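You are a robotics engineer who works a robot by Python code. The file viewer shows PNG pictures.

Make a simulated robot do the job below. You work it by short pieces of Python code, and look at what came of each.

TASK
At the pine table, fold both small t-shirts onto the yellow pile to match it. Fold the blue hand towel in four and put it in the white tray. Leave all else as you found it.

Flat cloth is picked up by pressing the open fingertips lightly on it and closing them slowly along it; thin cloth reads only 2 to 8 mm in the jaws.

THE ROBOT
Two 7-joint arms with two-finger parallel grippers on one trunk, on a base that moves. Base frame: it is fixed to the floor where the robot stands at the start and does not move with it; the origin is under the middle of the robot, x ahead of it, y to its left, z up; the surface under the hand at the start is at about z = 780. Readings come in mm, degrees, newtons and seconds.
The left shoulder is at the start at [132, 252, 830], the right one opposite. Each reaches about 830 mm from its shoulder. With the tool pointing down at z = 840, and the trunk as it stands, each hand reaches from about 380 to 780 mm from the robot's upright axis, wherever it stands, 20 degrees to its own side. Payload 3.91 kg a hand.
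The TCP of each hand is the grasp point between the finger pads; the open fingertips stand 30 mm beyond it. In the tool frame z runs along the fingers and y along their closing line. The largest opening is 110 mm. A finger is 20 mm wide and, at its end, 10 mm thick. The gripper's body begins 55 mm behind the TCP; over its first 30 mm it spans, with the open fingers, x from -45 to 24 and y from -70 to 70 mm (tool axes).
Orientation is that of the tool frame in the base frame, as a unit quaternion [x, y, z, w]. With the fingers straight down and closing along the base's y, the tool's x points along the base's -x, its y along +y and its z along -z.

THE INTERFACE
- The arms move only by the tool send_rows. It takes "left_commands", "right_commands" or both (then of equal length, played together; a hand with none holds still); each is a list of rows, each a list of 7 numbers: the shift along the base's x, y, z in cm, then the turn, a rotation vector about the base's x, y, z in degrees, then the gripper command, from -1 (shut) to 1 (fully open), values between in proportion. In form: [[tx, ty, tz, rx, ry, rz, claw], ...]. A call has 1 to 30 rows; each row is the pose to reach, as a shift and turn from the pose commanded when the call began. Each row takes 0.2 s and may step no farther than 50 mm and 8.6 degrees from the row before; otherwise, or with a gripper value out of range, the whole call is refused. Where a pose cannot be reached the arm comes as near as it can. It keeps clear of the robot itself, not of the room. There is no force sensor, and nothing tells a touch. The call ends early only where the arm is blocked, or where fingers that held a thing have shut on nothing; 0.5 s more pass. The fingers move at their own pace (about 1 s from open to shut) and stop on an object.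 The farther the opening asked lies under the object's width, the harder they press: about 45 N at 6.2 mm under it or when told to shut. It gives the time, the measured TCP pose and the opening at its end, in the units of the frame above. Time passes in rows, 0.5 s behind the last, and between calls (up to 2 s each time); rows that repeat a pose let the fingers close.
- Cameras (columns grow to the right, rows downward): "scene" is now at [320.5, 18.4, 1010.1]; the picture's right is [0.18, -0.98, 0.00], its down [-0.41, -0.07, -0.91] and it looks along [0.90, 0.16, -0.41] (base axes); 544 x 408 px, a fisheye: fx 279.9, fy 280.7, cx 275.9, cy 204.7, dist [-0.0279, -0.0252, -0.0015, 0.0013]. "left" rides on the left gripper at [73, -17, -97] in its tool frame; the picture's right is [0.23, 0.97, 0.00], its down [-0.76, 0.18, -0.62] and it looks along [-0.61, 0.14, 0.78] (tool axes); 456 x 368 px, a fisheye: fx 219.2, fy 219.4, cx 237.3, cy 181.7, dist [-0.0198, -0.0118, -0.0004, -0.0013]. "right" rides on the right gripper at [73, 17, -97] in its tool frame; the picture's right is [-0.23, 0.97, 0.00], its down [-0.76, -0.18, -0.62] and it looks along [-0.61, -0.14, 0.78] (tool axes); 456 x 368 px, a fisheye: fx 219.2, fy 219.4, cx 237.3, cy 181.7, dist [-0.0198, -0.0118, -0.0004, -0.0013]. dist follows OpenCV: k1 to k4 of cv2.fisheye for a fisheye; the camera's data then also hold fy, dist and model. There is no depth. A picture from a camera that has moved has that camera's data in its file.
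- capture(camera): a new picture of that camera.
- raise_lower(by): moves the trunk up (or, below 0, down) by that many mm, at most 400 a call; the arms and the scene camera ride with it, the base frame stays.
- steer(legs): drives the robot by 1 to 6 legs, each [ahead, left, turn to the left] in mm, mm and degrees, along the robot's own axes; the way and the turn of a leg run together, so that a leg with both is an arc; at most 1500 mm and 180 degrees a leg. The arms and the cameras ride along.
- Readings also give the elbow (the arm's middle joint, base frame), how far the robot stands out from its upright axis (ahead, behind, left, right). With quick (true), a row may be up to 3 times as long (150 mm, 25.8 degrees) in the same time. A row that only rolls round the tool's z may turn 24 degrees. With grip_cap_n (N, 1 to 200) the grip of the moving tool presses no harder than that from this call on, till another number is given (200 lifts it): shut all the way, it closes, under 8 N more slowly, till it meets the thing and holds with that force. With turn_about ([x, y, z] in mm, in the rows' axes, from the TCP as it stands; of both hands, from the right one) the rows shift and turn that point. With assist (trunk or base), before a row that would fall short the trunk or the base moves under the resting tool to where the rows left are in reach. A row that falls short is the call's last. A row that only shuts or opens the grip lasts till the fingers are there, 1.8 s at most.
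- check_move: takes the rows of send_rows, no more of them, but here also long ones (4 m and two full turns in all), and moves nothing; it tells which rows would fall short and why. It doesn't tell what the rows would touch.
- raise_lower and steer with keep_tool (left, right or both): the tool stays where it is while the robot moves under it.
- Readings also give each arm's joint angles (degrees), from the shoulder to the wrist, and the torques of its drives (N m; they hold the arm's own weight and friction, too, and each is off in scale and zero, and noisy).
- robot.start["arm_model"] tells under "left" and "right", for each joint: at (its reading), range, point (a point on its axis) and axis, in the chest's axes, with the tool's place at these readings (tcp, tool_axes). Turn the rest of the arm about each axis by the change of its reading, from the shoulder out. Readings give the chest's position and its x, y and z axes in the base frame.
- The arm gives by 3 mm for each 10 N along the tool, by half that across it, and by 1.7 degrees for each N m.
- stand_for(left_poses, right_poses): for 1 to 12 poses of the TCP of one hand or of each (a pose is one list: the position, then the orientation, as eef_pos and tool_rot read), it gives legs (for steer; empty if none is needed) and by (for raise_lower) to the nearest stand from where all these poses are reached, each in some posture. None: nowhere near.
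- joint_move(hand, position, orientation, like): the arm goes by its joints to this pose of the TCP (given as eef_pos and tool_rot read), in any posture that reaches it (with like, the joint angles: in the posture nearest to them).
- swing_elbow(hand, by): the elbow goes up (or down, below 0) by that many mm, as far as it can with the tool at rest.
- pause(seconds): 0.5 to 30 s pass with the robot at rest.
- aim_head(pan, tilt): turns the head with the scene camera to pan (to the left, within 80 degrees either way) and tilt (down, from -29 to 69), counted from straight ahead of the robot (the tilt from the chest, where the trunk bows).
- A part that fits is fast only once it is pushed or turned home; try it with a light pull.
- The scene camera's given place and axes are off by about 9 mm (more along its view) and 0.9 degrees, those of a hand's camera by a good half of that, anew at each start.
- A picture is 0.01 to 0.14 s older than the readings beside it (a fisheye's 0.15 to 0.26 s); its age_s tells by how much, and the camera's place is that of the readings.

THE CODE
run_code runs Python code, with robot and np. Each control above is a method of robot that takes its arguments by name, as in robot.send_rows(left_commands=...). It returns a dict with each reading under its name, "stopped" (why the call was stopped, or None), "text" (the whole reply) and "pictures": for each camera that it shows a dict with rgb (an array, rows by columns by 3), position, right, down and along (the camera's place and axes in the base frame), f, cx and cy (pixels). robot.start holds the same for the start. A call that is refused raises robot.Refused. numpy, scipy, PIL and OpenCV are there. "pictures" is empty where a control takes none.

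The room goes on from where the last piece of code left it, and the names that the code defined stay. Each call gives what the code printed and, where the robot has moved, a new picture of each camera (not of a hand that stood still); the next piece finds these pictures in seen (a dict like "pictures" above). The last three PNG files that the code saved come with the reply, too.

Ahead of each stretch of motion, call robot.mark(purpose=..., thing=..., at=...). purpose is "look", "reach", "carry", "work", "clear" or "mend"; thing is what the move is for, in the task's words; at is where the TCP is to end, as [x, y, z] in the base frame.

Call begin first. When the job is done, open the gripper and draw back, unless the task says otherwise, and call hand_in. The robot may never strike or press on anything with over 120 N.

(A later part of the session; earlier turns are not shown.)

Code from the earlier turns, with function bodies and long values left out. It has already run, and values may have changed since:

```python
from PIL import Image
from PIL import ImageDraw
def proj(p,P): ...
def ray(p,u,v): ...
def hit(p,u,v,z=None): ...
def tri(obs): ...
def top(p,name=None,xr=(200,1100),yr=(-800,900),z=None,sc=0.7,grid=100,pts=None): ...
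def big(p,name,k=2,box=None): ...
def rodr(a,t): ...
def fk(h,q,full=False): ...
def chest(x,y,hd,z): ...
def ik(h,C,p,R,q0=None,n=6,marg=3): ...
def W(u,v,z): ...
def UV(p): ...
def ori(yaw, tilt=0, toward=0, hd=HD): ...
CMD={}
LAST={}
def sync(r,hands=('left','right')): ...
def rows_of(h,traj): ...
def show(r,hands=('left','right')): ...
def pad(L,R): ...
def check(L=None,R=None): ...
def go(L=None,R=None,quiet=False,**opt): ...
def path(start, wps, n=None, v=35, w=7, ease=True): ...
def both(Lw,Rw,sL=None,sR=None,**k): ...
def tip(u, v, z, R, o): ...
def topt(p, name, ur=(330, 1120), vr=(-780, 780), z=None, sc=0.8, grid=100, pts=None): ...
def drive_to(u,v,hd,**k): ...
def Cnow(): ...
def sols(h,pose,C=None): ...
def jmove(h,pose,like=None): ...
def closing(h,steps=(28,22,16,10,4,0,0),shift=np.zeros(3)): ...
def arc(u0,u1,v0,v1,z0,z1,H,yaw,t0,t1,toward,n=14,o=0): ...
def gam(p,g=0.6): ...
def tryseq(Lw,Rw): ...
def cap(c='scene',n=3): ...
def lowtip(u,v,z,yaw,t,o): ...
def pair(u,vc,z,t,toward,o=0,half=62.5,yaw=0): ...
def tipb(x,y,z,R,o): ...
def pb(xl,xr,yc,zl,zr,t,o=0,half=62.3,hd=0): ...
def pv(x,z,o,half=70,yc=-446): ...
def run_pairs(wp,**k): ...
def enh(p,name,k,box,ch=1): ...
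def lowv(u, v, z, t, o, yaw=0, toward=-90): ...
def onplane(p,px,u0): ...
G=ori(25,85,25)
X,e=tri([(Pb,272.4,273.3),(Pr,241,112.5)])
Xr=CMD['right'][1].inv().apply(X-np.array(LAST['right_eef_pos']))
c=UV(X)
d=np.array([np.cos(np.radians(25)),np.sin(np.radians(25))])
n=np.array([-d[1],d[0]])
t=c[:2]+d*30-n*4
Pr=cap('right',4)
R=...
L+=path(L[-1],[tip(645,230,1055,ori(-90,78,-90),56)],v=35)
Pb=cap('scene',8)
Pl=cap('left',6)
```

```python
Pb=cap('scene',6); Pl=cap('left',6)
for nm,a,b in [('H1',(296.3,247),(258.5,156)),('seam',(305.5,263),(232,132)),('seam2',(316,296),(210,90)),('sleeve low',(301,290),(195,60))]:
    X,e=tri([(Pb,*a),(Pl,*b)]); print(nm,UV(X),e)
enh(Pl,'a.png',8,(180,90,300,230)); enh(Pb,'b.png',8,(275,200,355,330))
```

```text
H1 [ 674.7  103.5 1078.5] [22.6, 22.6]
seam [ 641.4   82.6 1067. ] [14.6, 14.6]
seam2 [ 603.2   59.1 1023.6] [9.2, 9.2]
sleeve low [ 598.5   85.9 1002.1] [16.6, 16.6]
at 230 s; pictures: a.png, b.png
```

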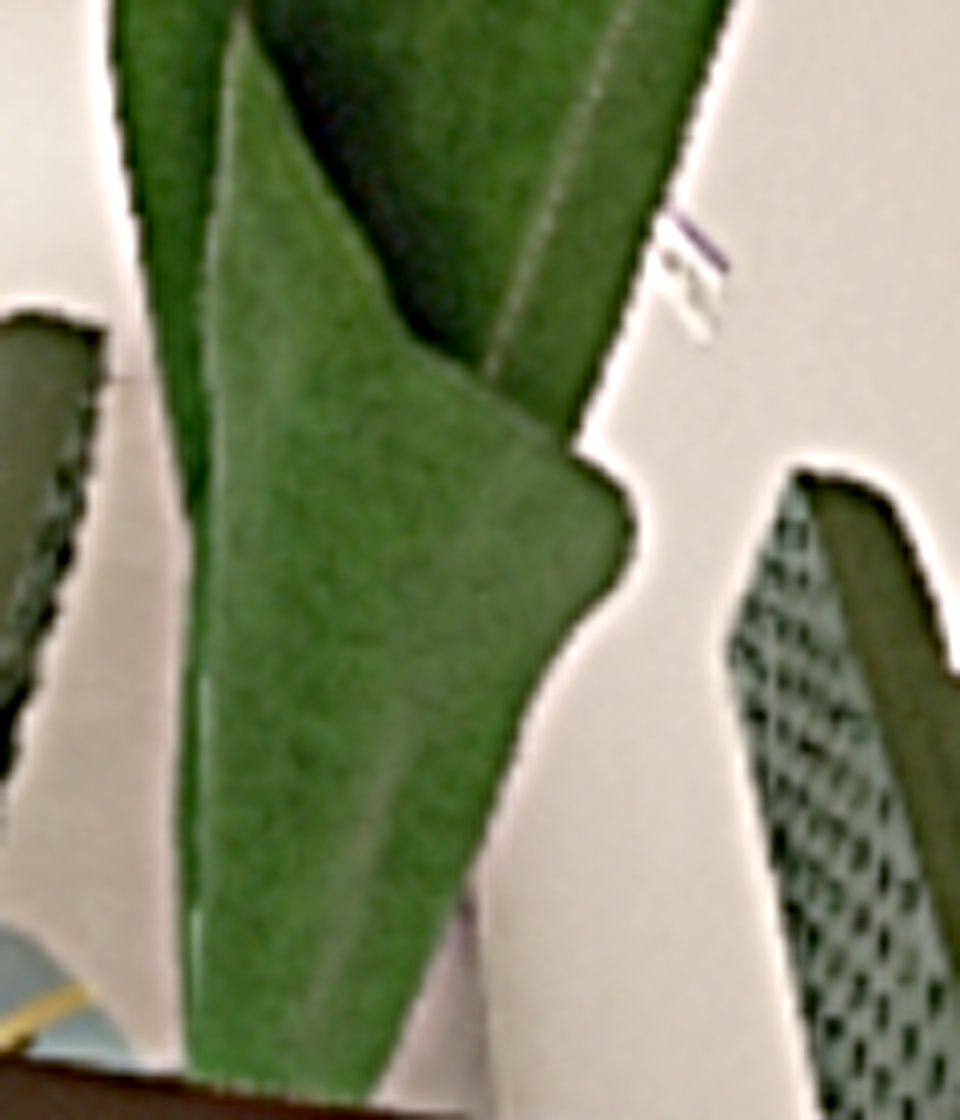

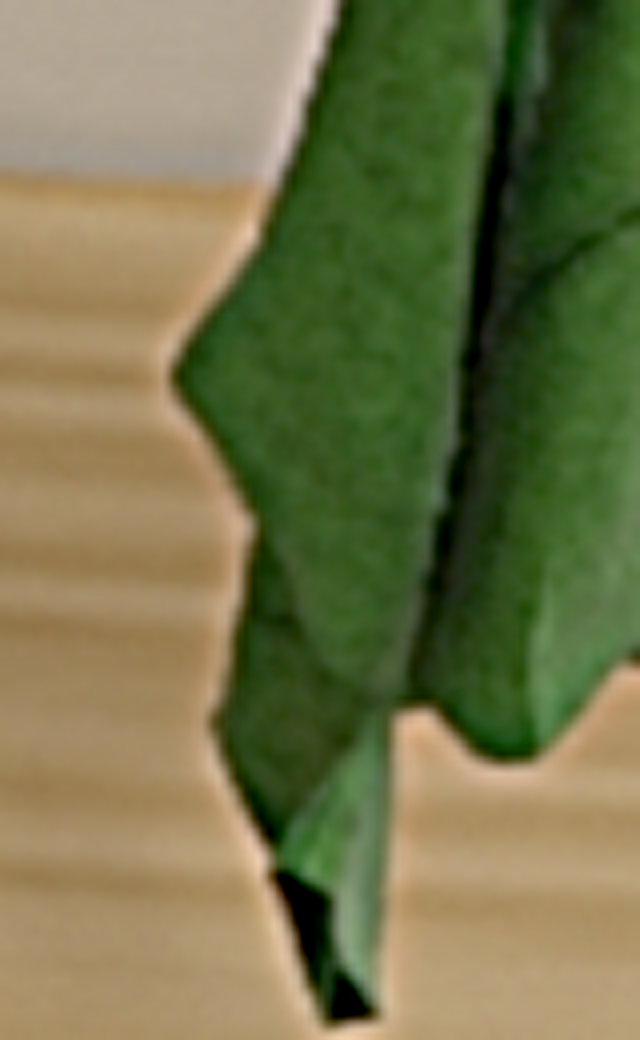

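```python
def epi(pa,px,pb_,name,k,box,rng=(150,700),cols=((255,0,0),(255,255,0),(0,255,255),(255,0,255),(255,255,255))):
    enh(pb_,name,k,box); I=Image.open(name); d=ImageDraw.Draw(I)
    for j,q in enumerate(px):
        r_=ray(pa,*q); ts=np.arange(rng[0],rng[1],10); P=pa['position']+np.outer(ts,r_); uv,th=proj(pb_,P)
        for t,(a,b) in zip(ts,uv):
            a=(a+.5-box[0])*k; b=(b+.5-box[1])*k; d.ellipse([a-2,b-2,a+2,b+2],fill=cols[j%5])
            if t%50==0: d.text((a+3,b-10),str(t),fill=cols[j%5])
    I.save(name)
epi(Pb,[(296.3,247),(301.5,290),(318,327)],Pl,'a.png',5,(150,0,330,230))
epi(Pl,[(258.5,156),(232,132),(210,90)],Pb,'b.png',5,(260,150,400,340),rng=(150,450))
Pr=cap('right',6); epi(Pl,[(258.5,156),(232,132),(210,90)],Pr,'t.png',6,(140,0,300,150),rng=(150,450))
```

```text
at 230 s; pictures: a.png, b.png, t.png
```

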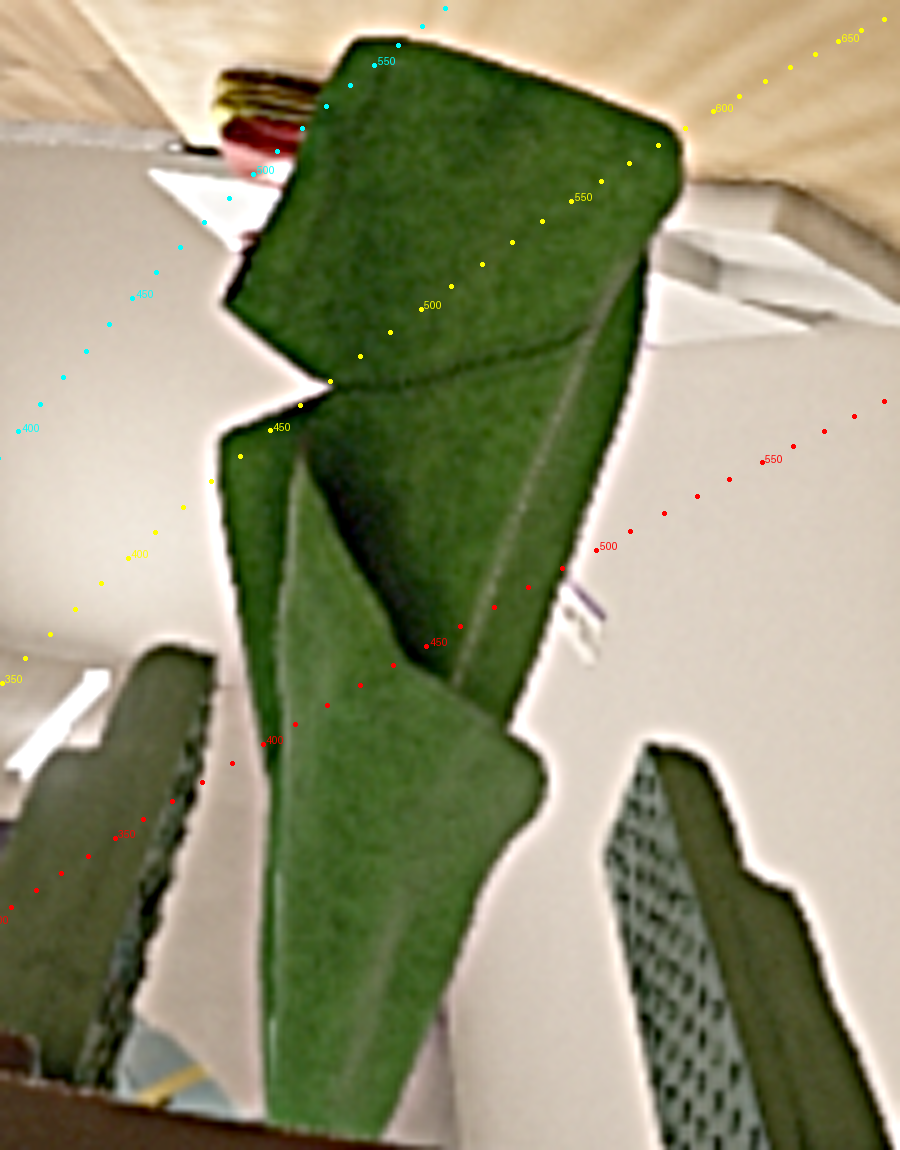

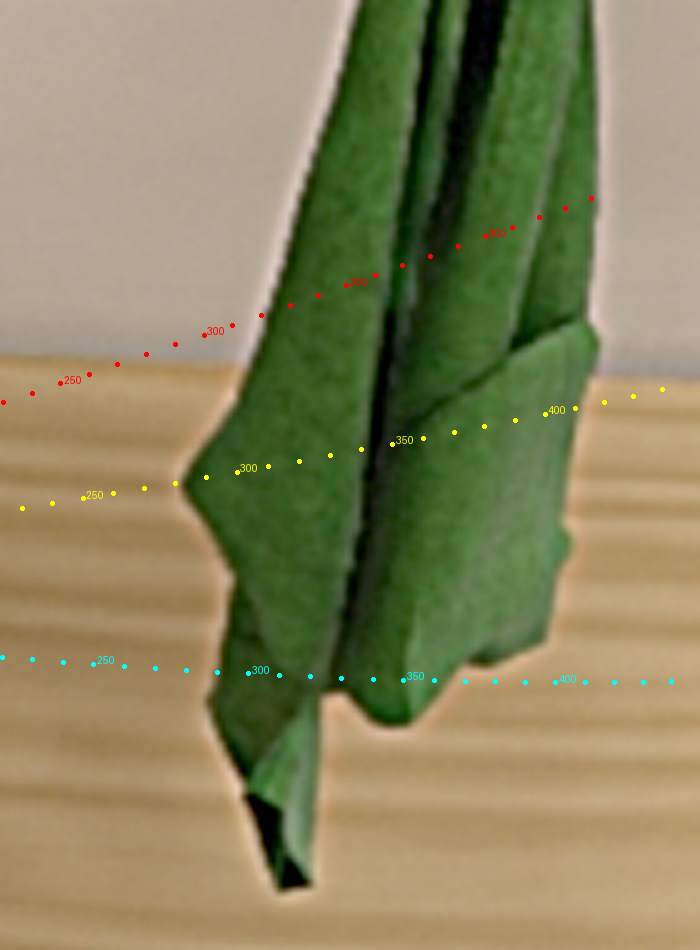

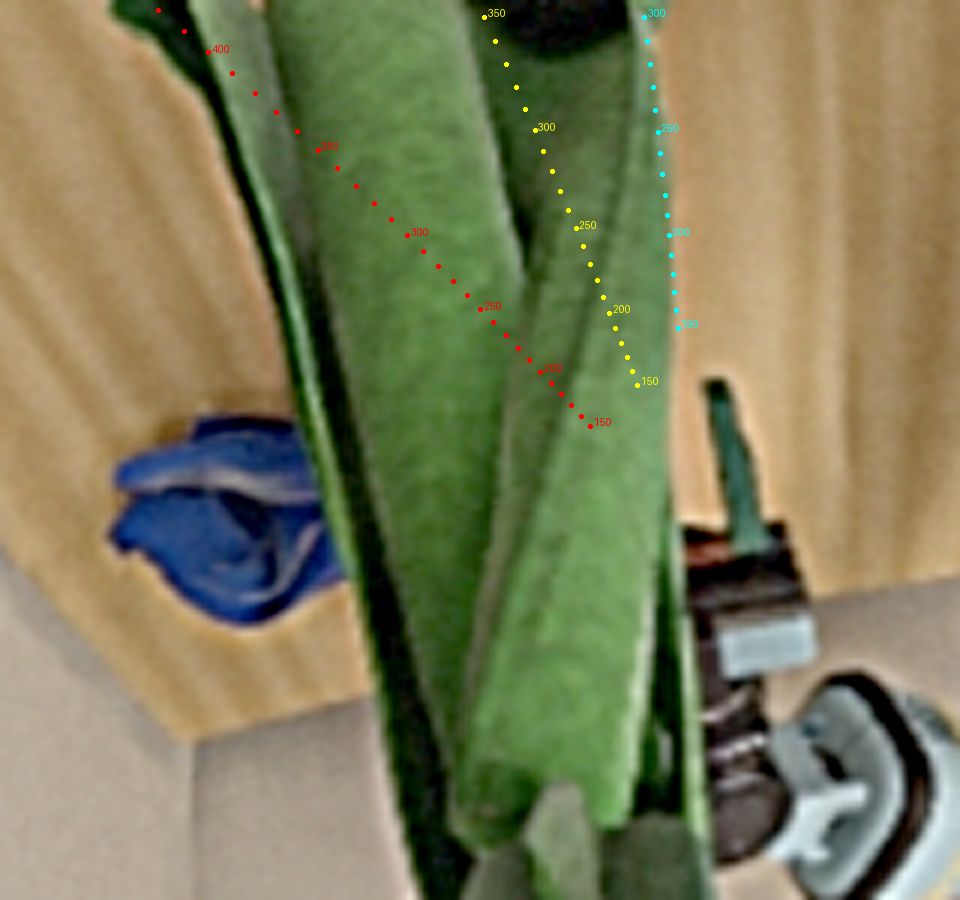

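```python
X,e=tri([(Pb,296.3,247),(Pl,231.5,132.5)]); print(UV(X),e)
robot.mark(purpose='reach',thing='green t-shirt, second hem corner',at=tip(660,80,1080,ori(-90,80,-90),56)[0].tolist())
Pl0=Pl
L=path(CMD['left'],[tip(690,150,1085,ori(-105,85,-105),56)],v=30)
if 'every row' in check(L): r=go(L)
Pb=cap('scene',6); Pl=cap('left',12); enh(Pl,'a.png',5,(130,0,350,230)); enh(Pb,'b.png',6,(225,170,385,335))
```

```text
[ 649.9   95.6 1074.3] [1.0, 1.0]
check: every row is in reach
t 231.6
left uvz [ 697.5  178.8 1087.5] err [-0.2 -0.1 -0.1] 0.4 open 56.0 q [84, 30, -55, 69, 143, -77, -79] tq [19.19, 2.04, 7.02, 3.48, 0.95, 0.16]
at 232 s; pictures: scene, left, a.png, b.png
```

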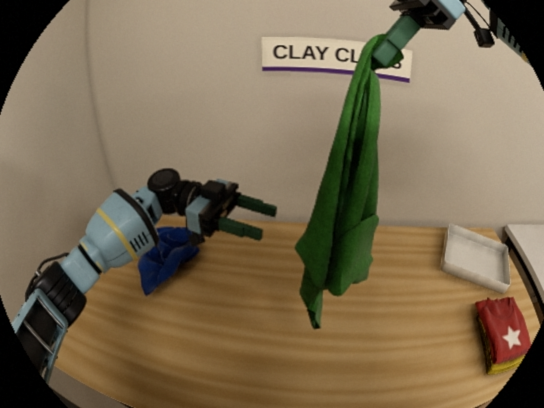

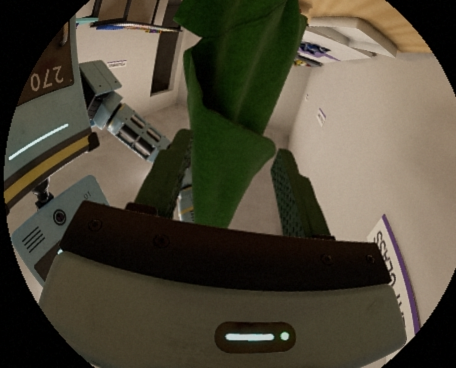

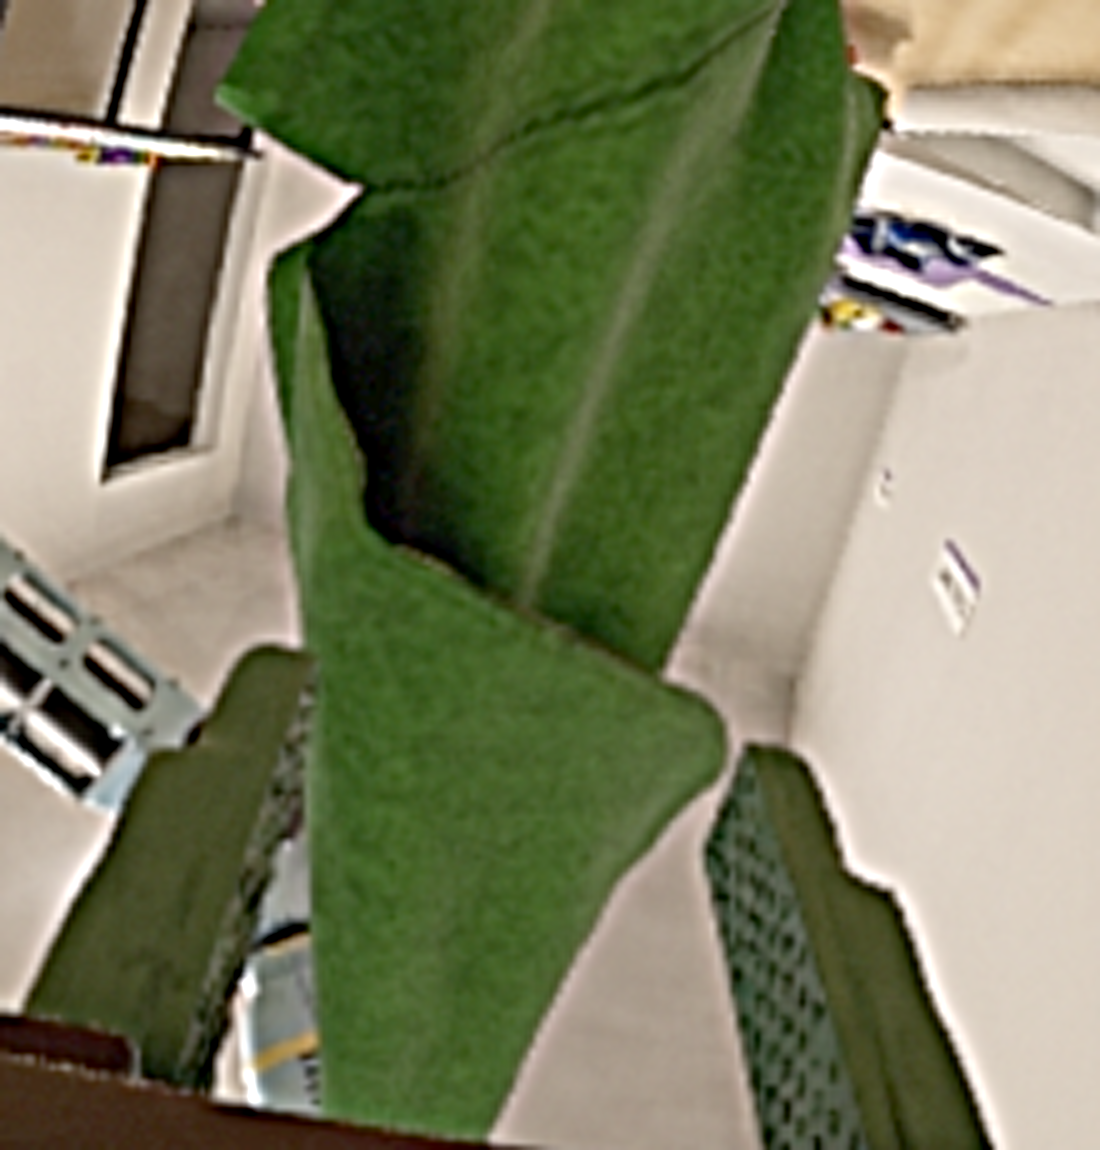

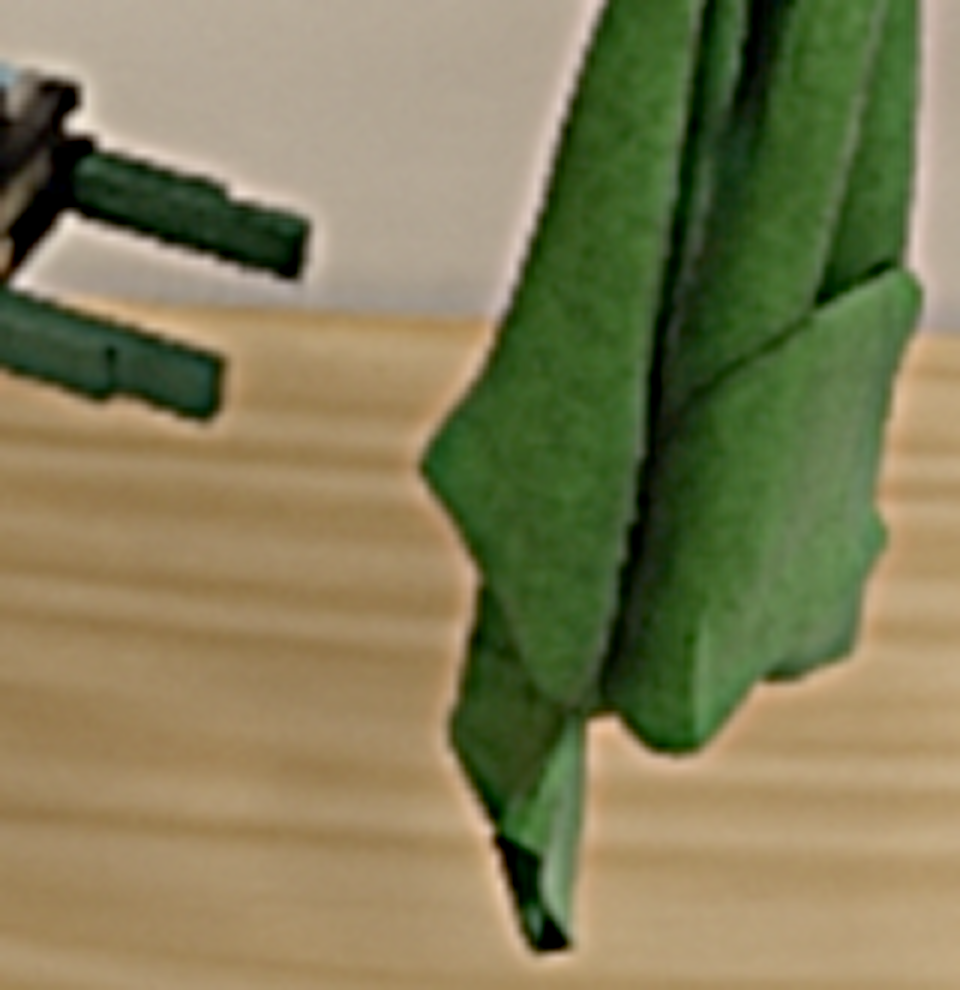

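```python
for nm,a,b in [('corner',(259,156),(274.5,148)),('kink',(231.5,132.5),(206.5,106.5)),('hem up',(247,177),(250,180)),('armpit',(216,77),(202,37))]:
    X,e=tri([(Pl0,*a),(Pl,*b)]); print(nm,UV(X),e,'from grip',np.linalg.norm(X-W(660,10,1360)).round())
    print('   scene',proj(Pb,X)[0].round(1),'right',proj(Pr,X)[0].round(1))
enh(Pr,'t.png',6,(130,0,310,150))
```

```text
corner [ 720.1  -15.8 1136.2] [1.2, 1.2] from grip 233.0
   scene [364.7 193.2] right [166.8   3.6]
kink [ 649.9  105.  1072.7] [0.2, 0.2] from grip 303.0
   scene [290.2 246.9] right [232.8  30.6]
hem up [ 699.6   41.4 1161.9] [5.5, 5.5] from grip 204.0
   scene [334.3 184.3] right [194.9  37.3]
armpit [ 615.    63.6 1009.6] [0.3, 0.3] from grip 357.0
   scene [312.7 289.8] right [242.7  -3.7]
at 232 s; pictures: t.png
```

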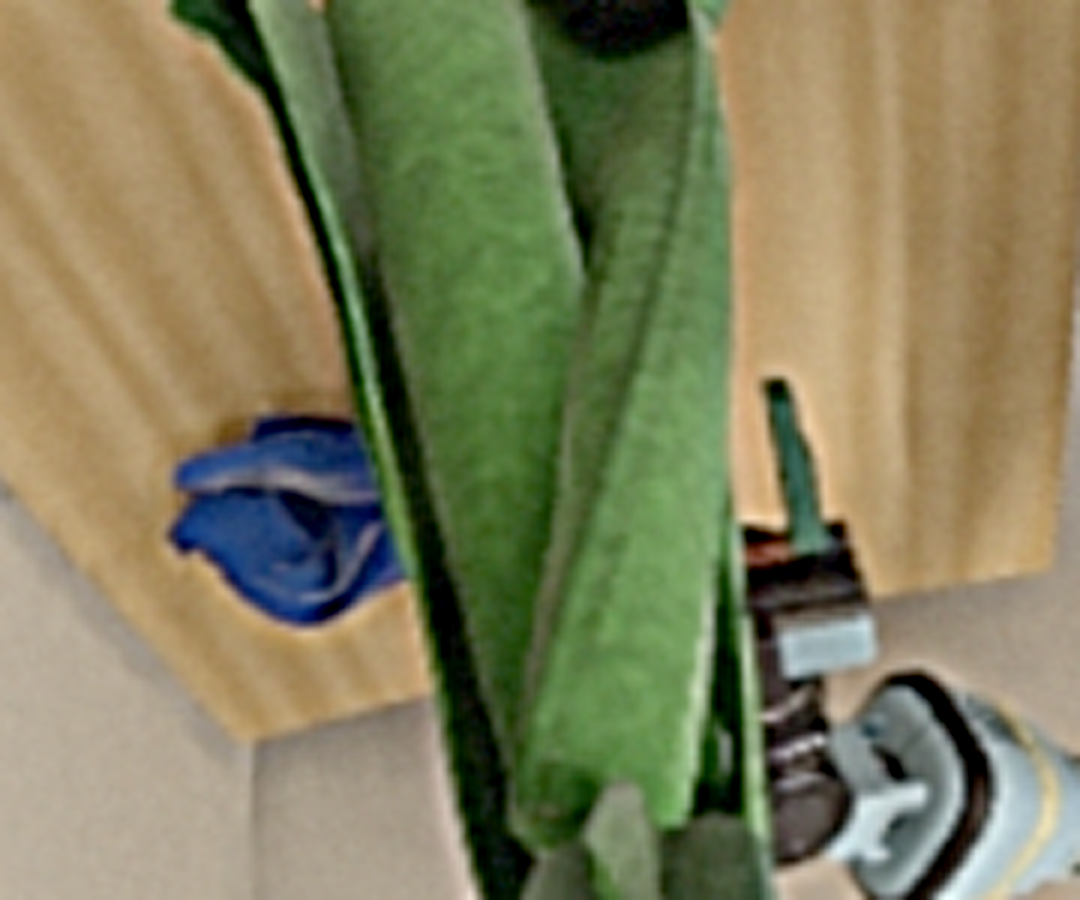

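```python
R=path(CMD['right'],[tip(645,5,1350,ori(150,30,90),0),tip(630,0,1340,ori(210,28,90),0)],w=7.5)
L=path(CMD['left'],[tip(680,165,1125,ori(-115,85,-115),56)],n=len(R))
if 'every row' in check(L,R): r=go(L,R)
Pb=cap('scene',6); Pl=cap('left',8); enh(Pl,'a.png',5,(130,0,350,230)); enh(Pb,'b.png',4,(210,30,440,340))
```

```text
check: every row is in reach
t 235.9
left uvz [ 692.2  191.9 1127. ] err [-0.4 -0.2 -0.6] 0.1 open 56.0 q [88, 25, -50, 61, 142, -92, -77] tq [20.93, 0.71, 6.29, 3.53, 1.03, 0.12]
right uvz [ 629.7  -13.4 1367. ] err [-0.3  0.6  0.5] 0.1 open 2.8 q [139, 26, -72, 70, 124, -102, -150] tq [17.67, 0.52, 7.61, -1.54, 0.29, 0.53]
at 238 s; pictures: scene, right, left, a.png, b.png
```

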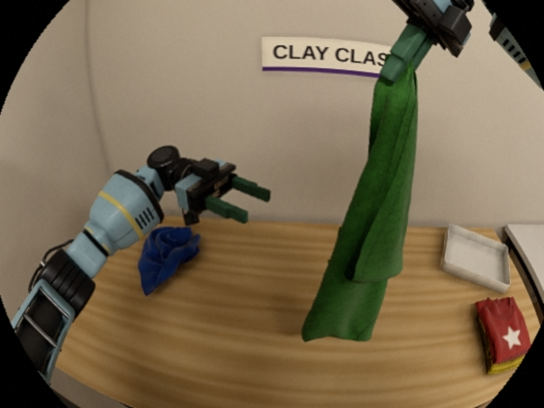

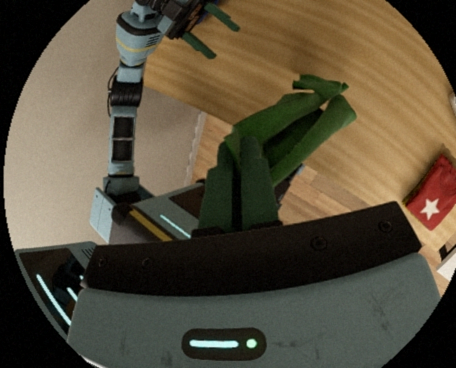

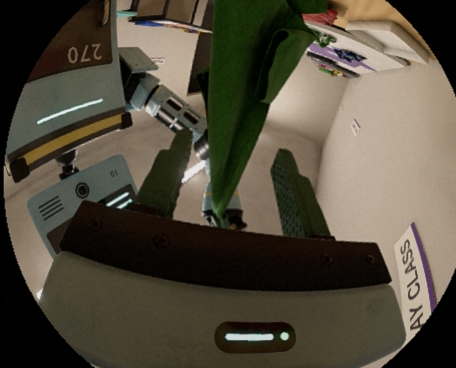

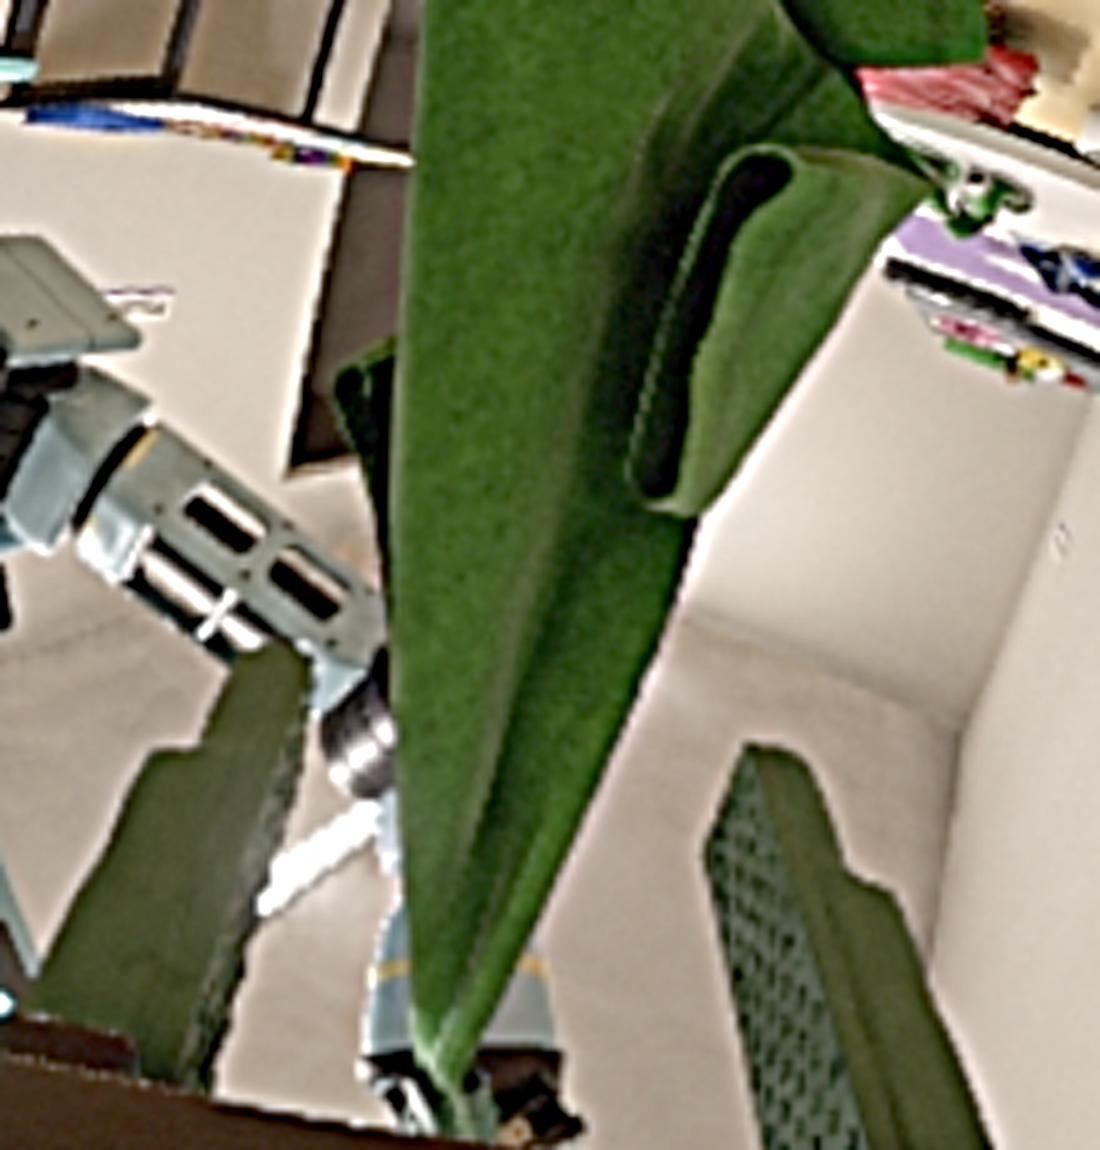

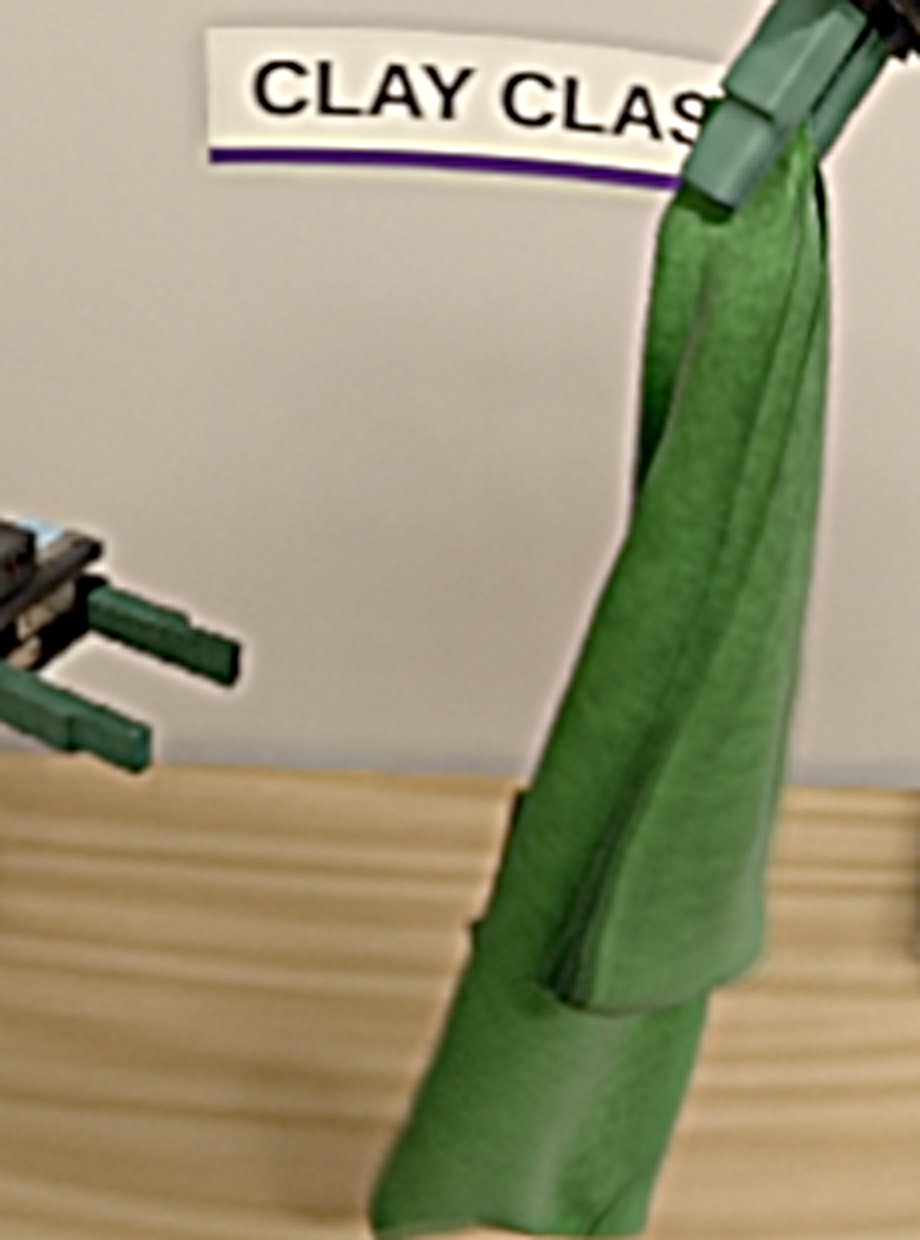

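```python
Pb=cap('scene',8); Pl=cap('left',8); Pr=cap('right',6)
X,e=tri([(Pb,348.5,277),(Pl,198,73.5)]); print(UV(X),e,np.linalg.norm(X-W(630,0,1340)).round(),proj(Pr,X)[0])
epi(Pl,[(198,73.5),(199,87)],Pb,'b.png',8,(310,190,420,310),rng=(200,450))
epi(Pb,[(348.5,277),(375,281),(401,268)],Pl,'a.png',7,(160,10,290,150),rng=(300,520))
epi(Pb,[(348.5,277),(375,281),(401,268)],Pr,'t.png',6,(200,60,380,230),rng=(300,520))
```

```text
[ 559.3   27.5 1102.9] [4.8, 4.8] 249.0 [273.69738276 132.13041818]
at 238 s; pictures: b.png, a.png, t.png
```

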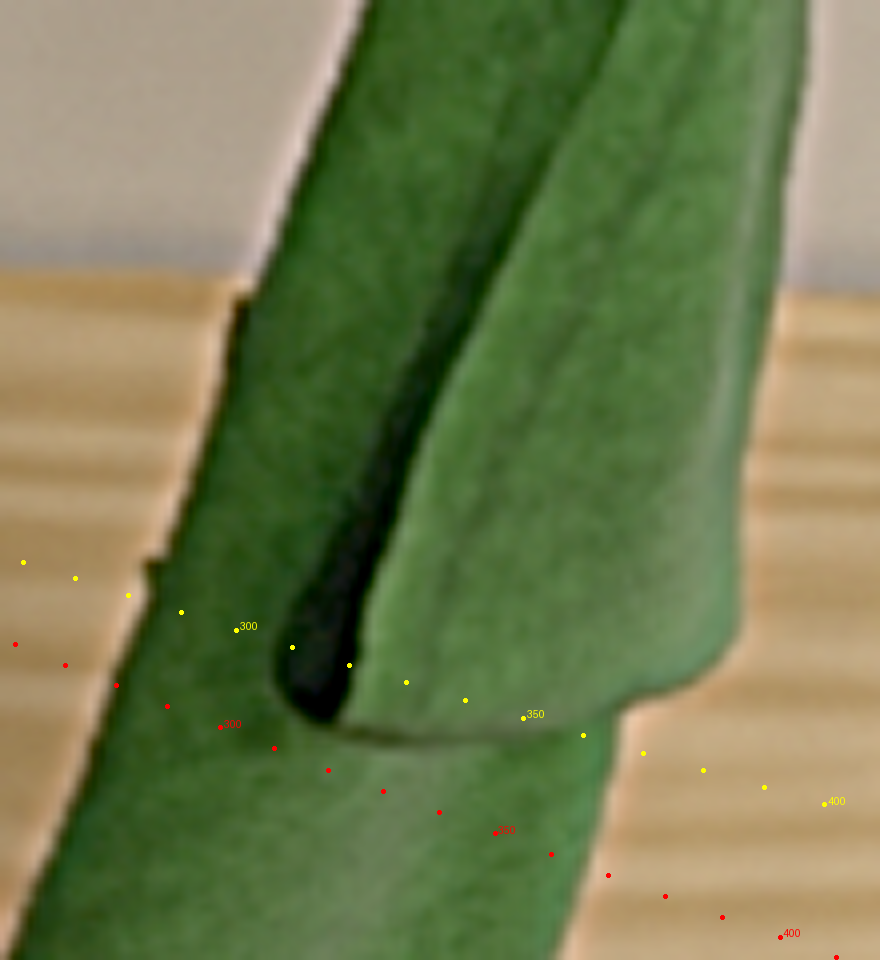

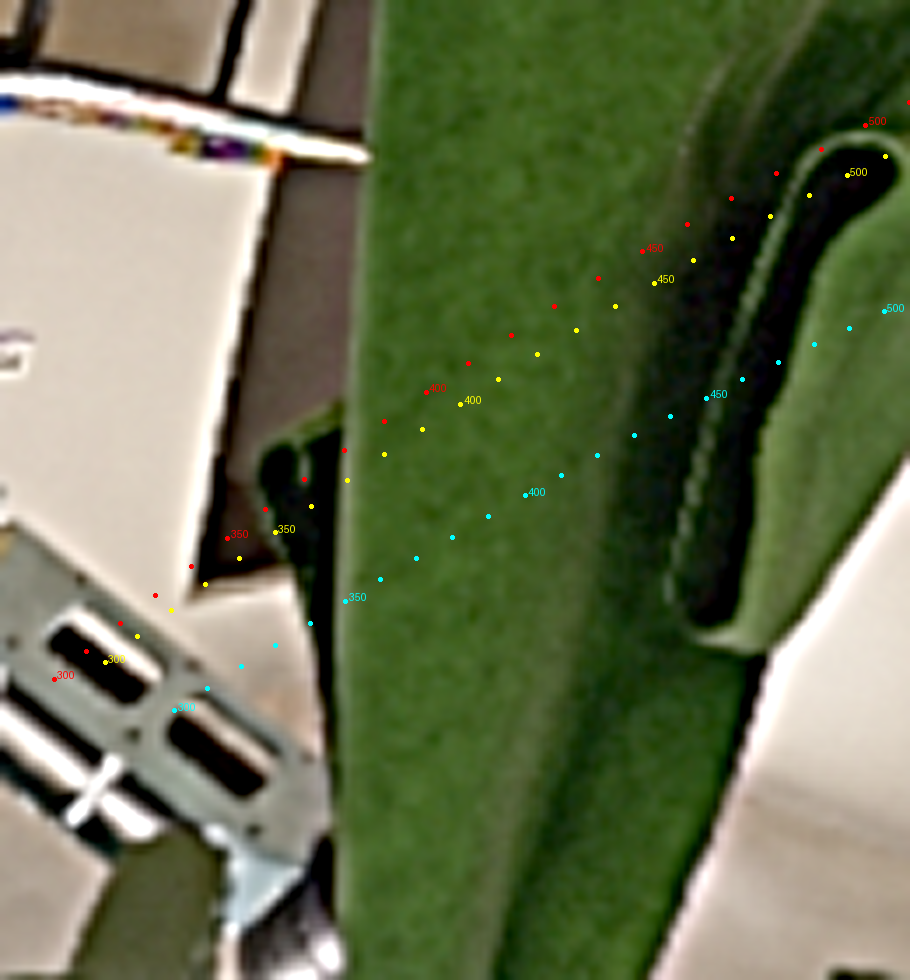

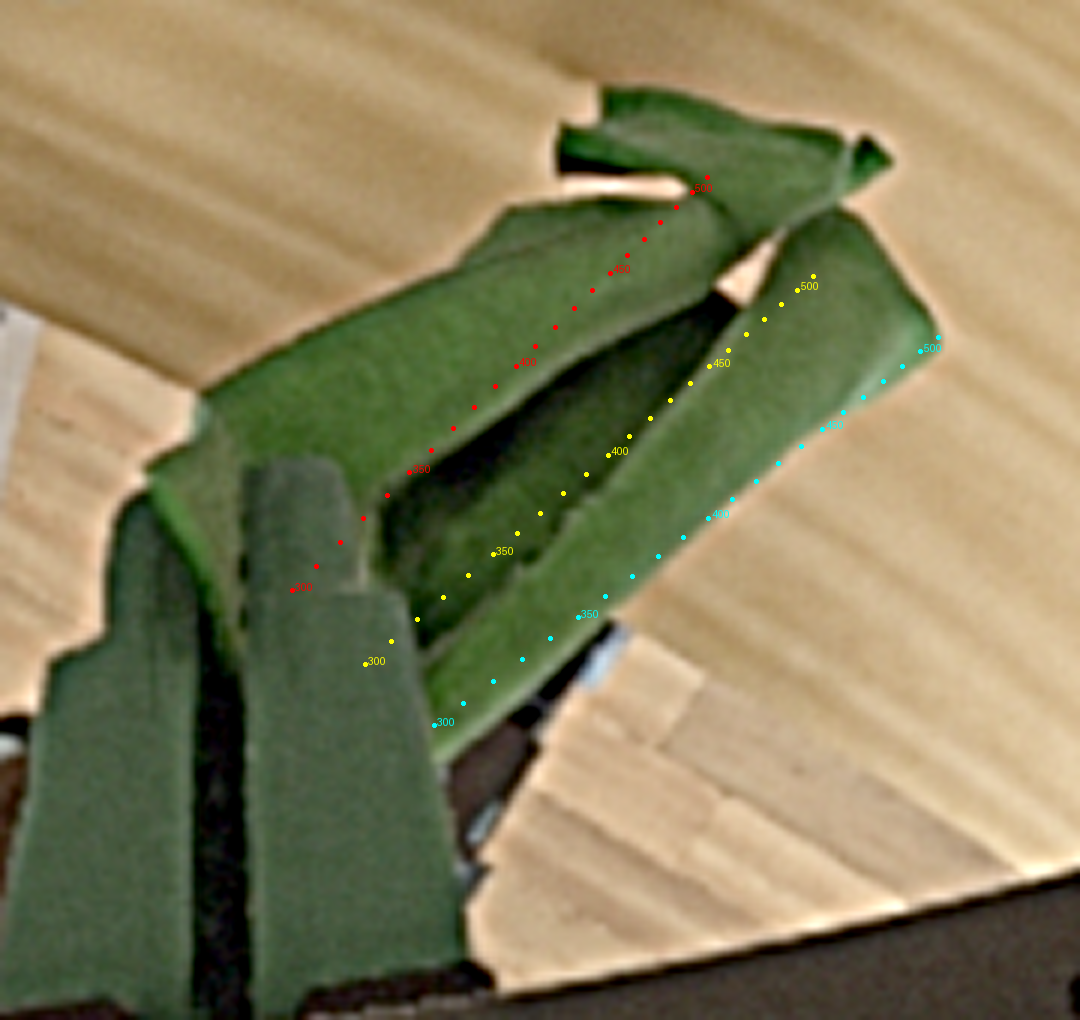

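```python
G=ori(-68,86,-68); Pl0=Pl
L=path(CMD['left'],[tip(600,140,1120,ori(-88,86,-88),54),tip(541,73,1116,G,50)],v=30)
Lx=path(L[-1],[tip(570,0,1116,G,40)])
if 'every row' in check(L+Lx): r=go(L)
Pb=cap('scene',6); Pl=cap('left',8); enh(Pl,'a.png',5,(130,0,350,230)); enh(Pb,'b.png',6,(260,190,430,340))
```

```text
check: every row is in reach
t 241.4
left uvz [ 530.1  100.8 1118.3] err [0.3 0.  0.2] 0.1 open 52.0 q [70, 46, -60, 139, 38, -28, 31] tq [11.7, 2.98, 6.7, 2.94, -0.13, 0.86]
at 242 s; pictures: scene, left, a.png, b.png
```

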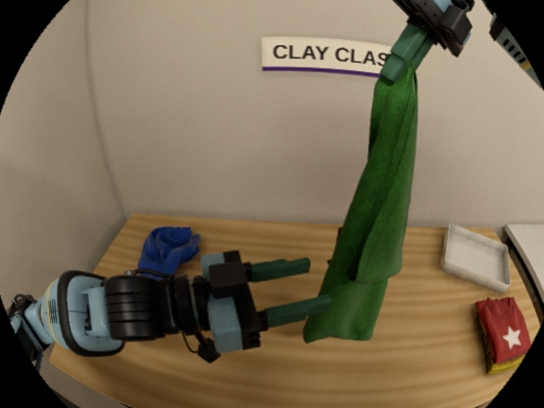

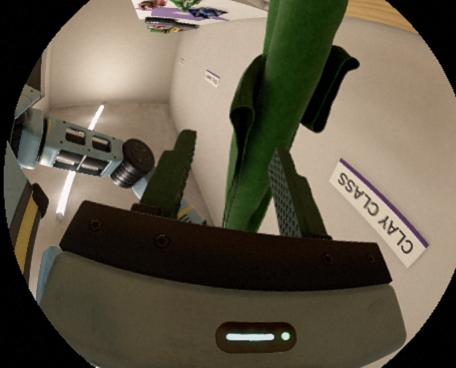

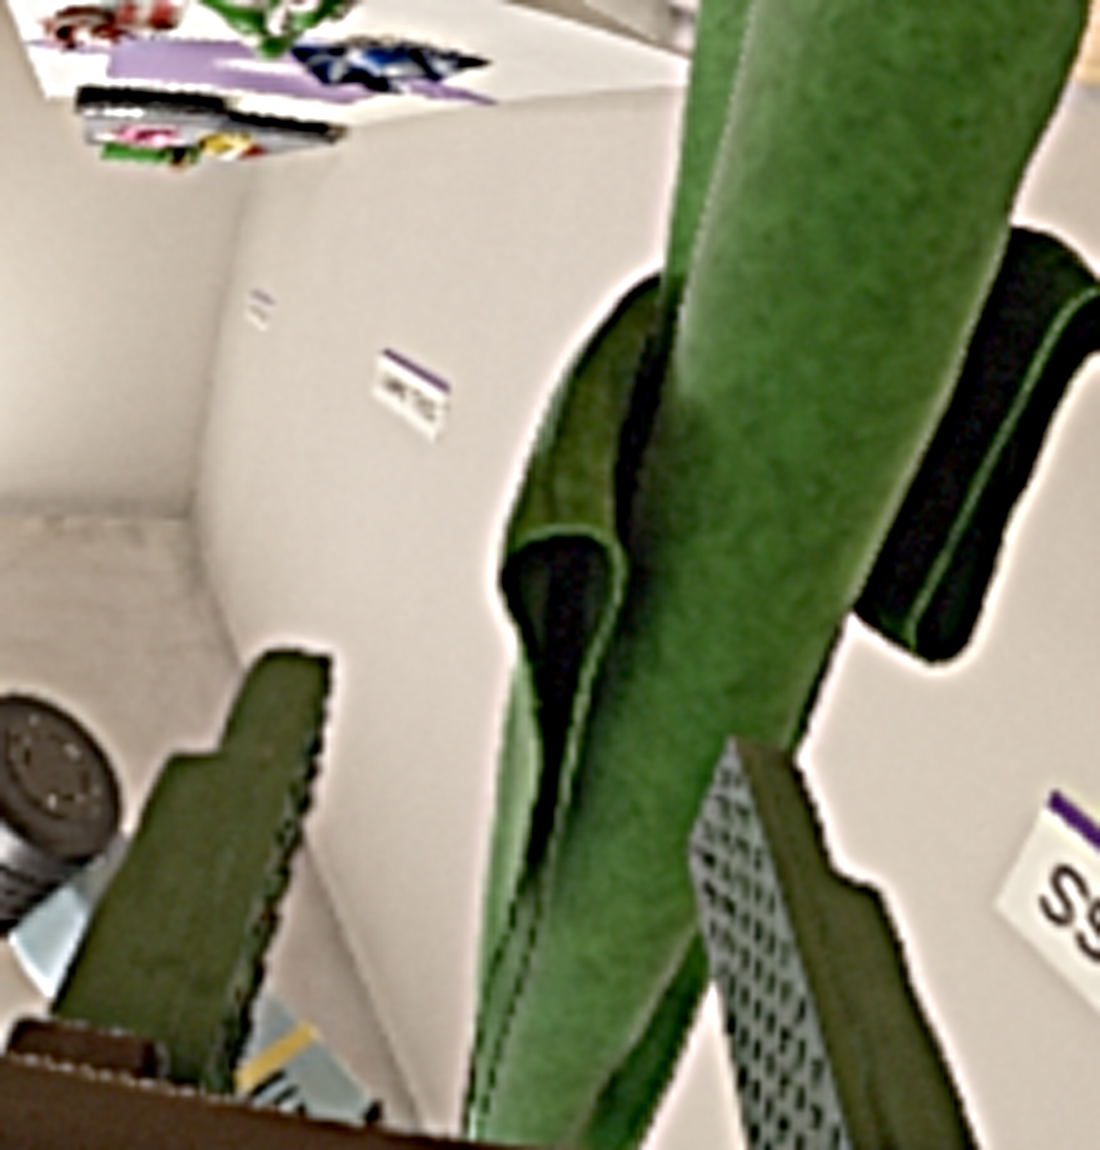

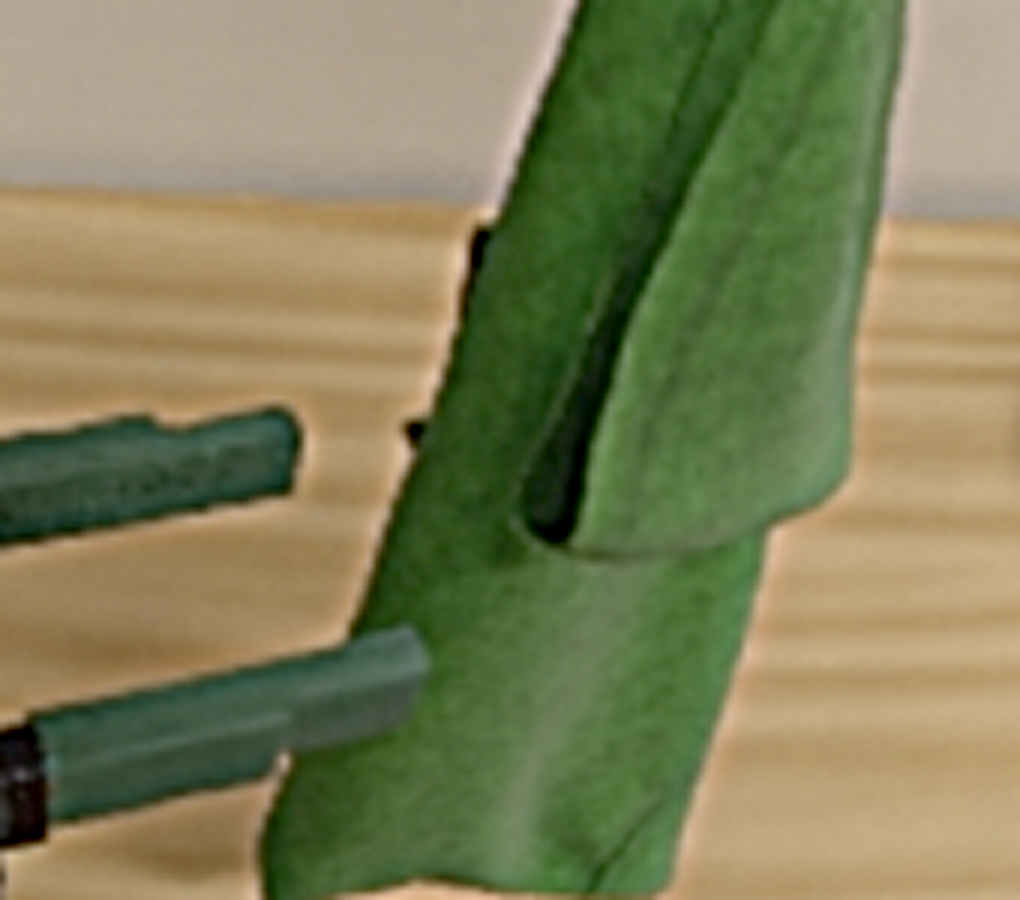

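```python
e0=np.array(LAST['left_eef_pos']); Rt=CMD['left'][1]
def intool(X): return Rt.inv().apply(X-e0).round(1)
X,e=tri([(Pb,351,279.8),(Pl,242.5,105)]); print('corner',UV(X),e,intool(X))
X2,e=tri([(Pl0,199,72.5),(Pl,242.5,105)]); print('corner LL',UV(X2),e,intool(X2))
dd=np.linalg.norm(X-Pl['position'])
for nm,px in [('near side',(230,115)),('far side',(255,114)),('hem 25 up',(240,150))]:
    print(nm,intool(Pl['position']+ray(Pl,*px)*dd))
epi(Pb,[(351,279.8),(365,282),(378,280),(388,277),(401,268)],Pl,'a.png',7,(200,30,320,170),rng=(340,460))
```

```text
corner [ 565.6   21.1 1097.7] [0.7, 0.7] [14.5  3.1 88.3]
corner LL [ 560.1   32.9 1096.2] [1.3, 1.3] [16.9  2.4 75.5]
near side [ 3.5 -5.1 85.1]
far side [ 9.7 16.  85. ]
hem 25 up [-22.   10.   71.7]
at 242 s; pictures: a.png
```

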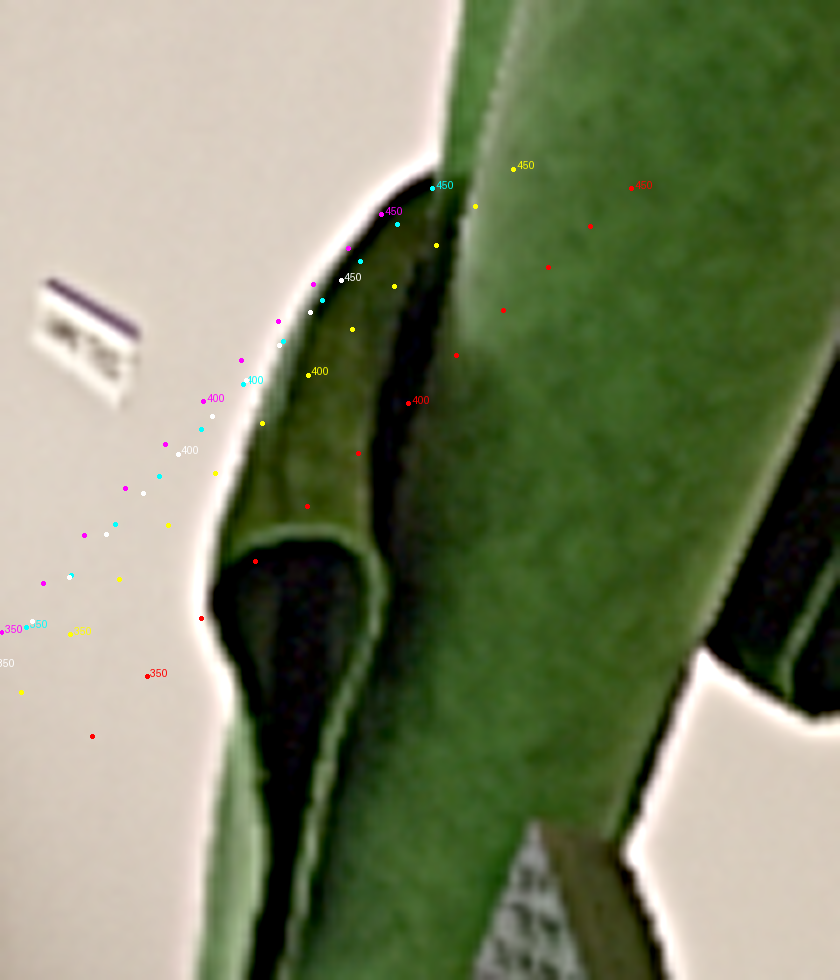

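```python
def tl(h,d,o): p,R,_=CMD[h]; return (p+R.apply(d),R,o)
L=path(CMD['left'],[tl('left',[-2,-3,35],40),tl('left',[-2,-3,72],40)],v=14)
if 'every row' in check(L): r=go(L)
Pb=cap('scene',4); Pl=cap('left',6); enh(Pl,'a.png',6,(160,40,330,220)); enh(Pb,'b.png',6,(260,190,430,340))
```

```text
check: every row is in reach
t 243.6
left uvz [ 554.1   33.  1115.3] err [0.1 0.2 0.2] 0.2 open 39.2 q [72, 31, -62, 130, 33, -33, 31] tq [13.72, 0.0, 7.23, 3.48, -0.22, 0.68]
at 246 s; pictures: scene, left, a.png, b.png
```

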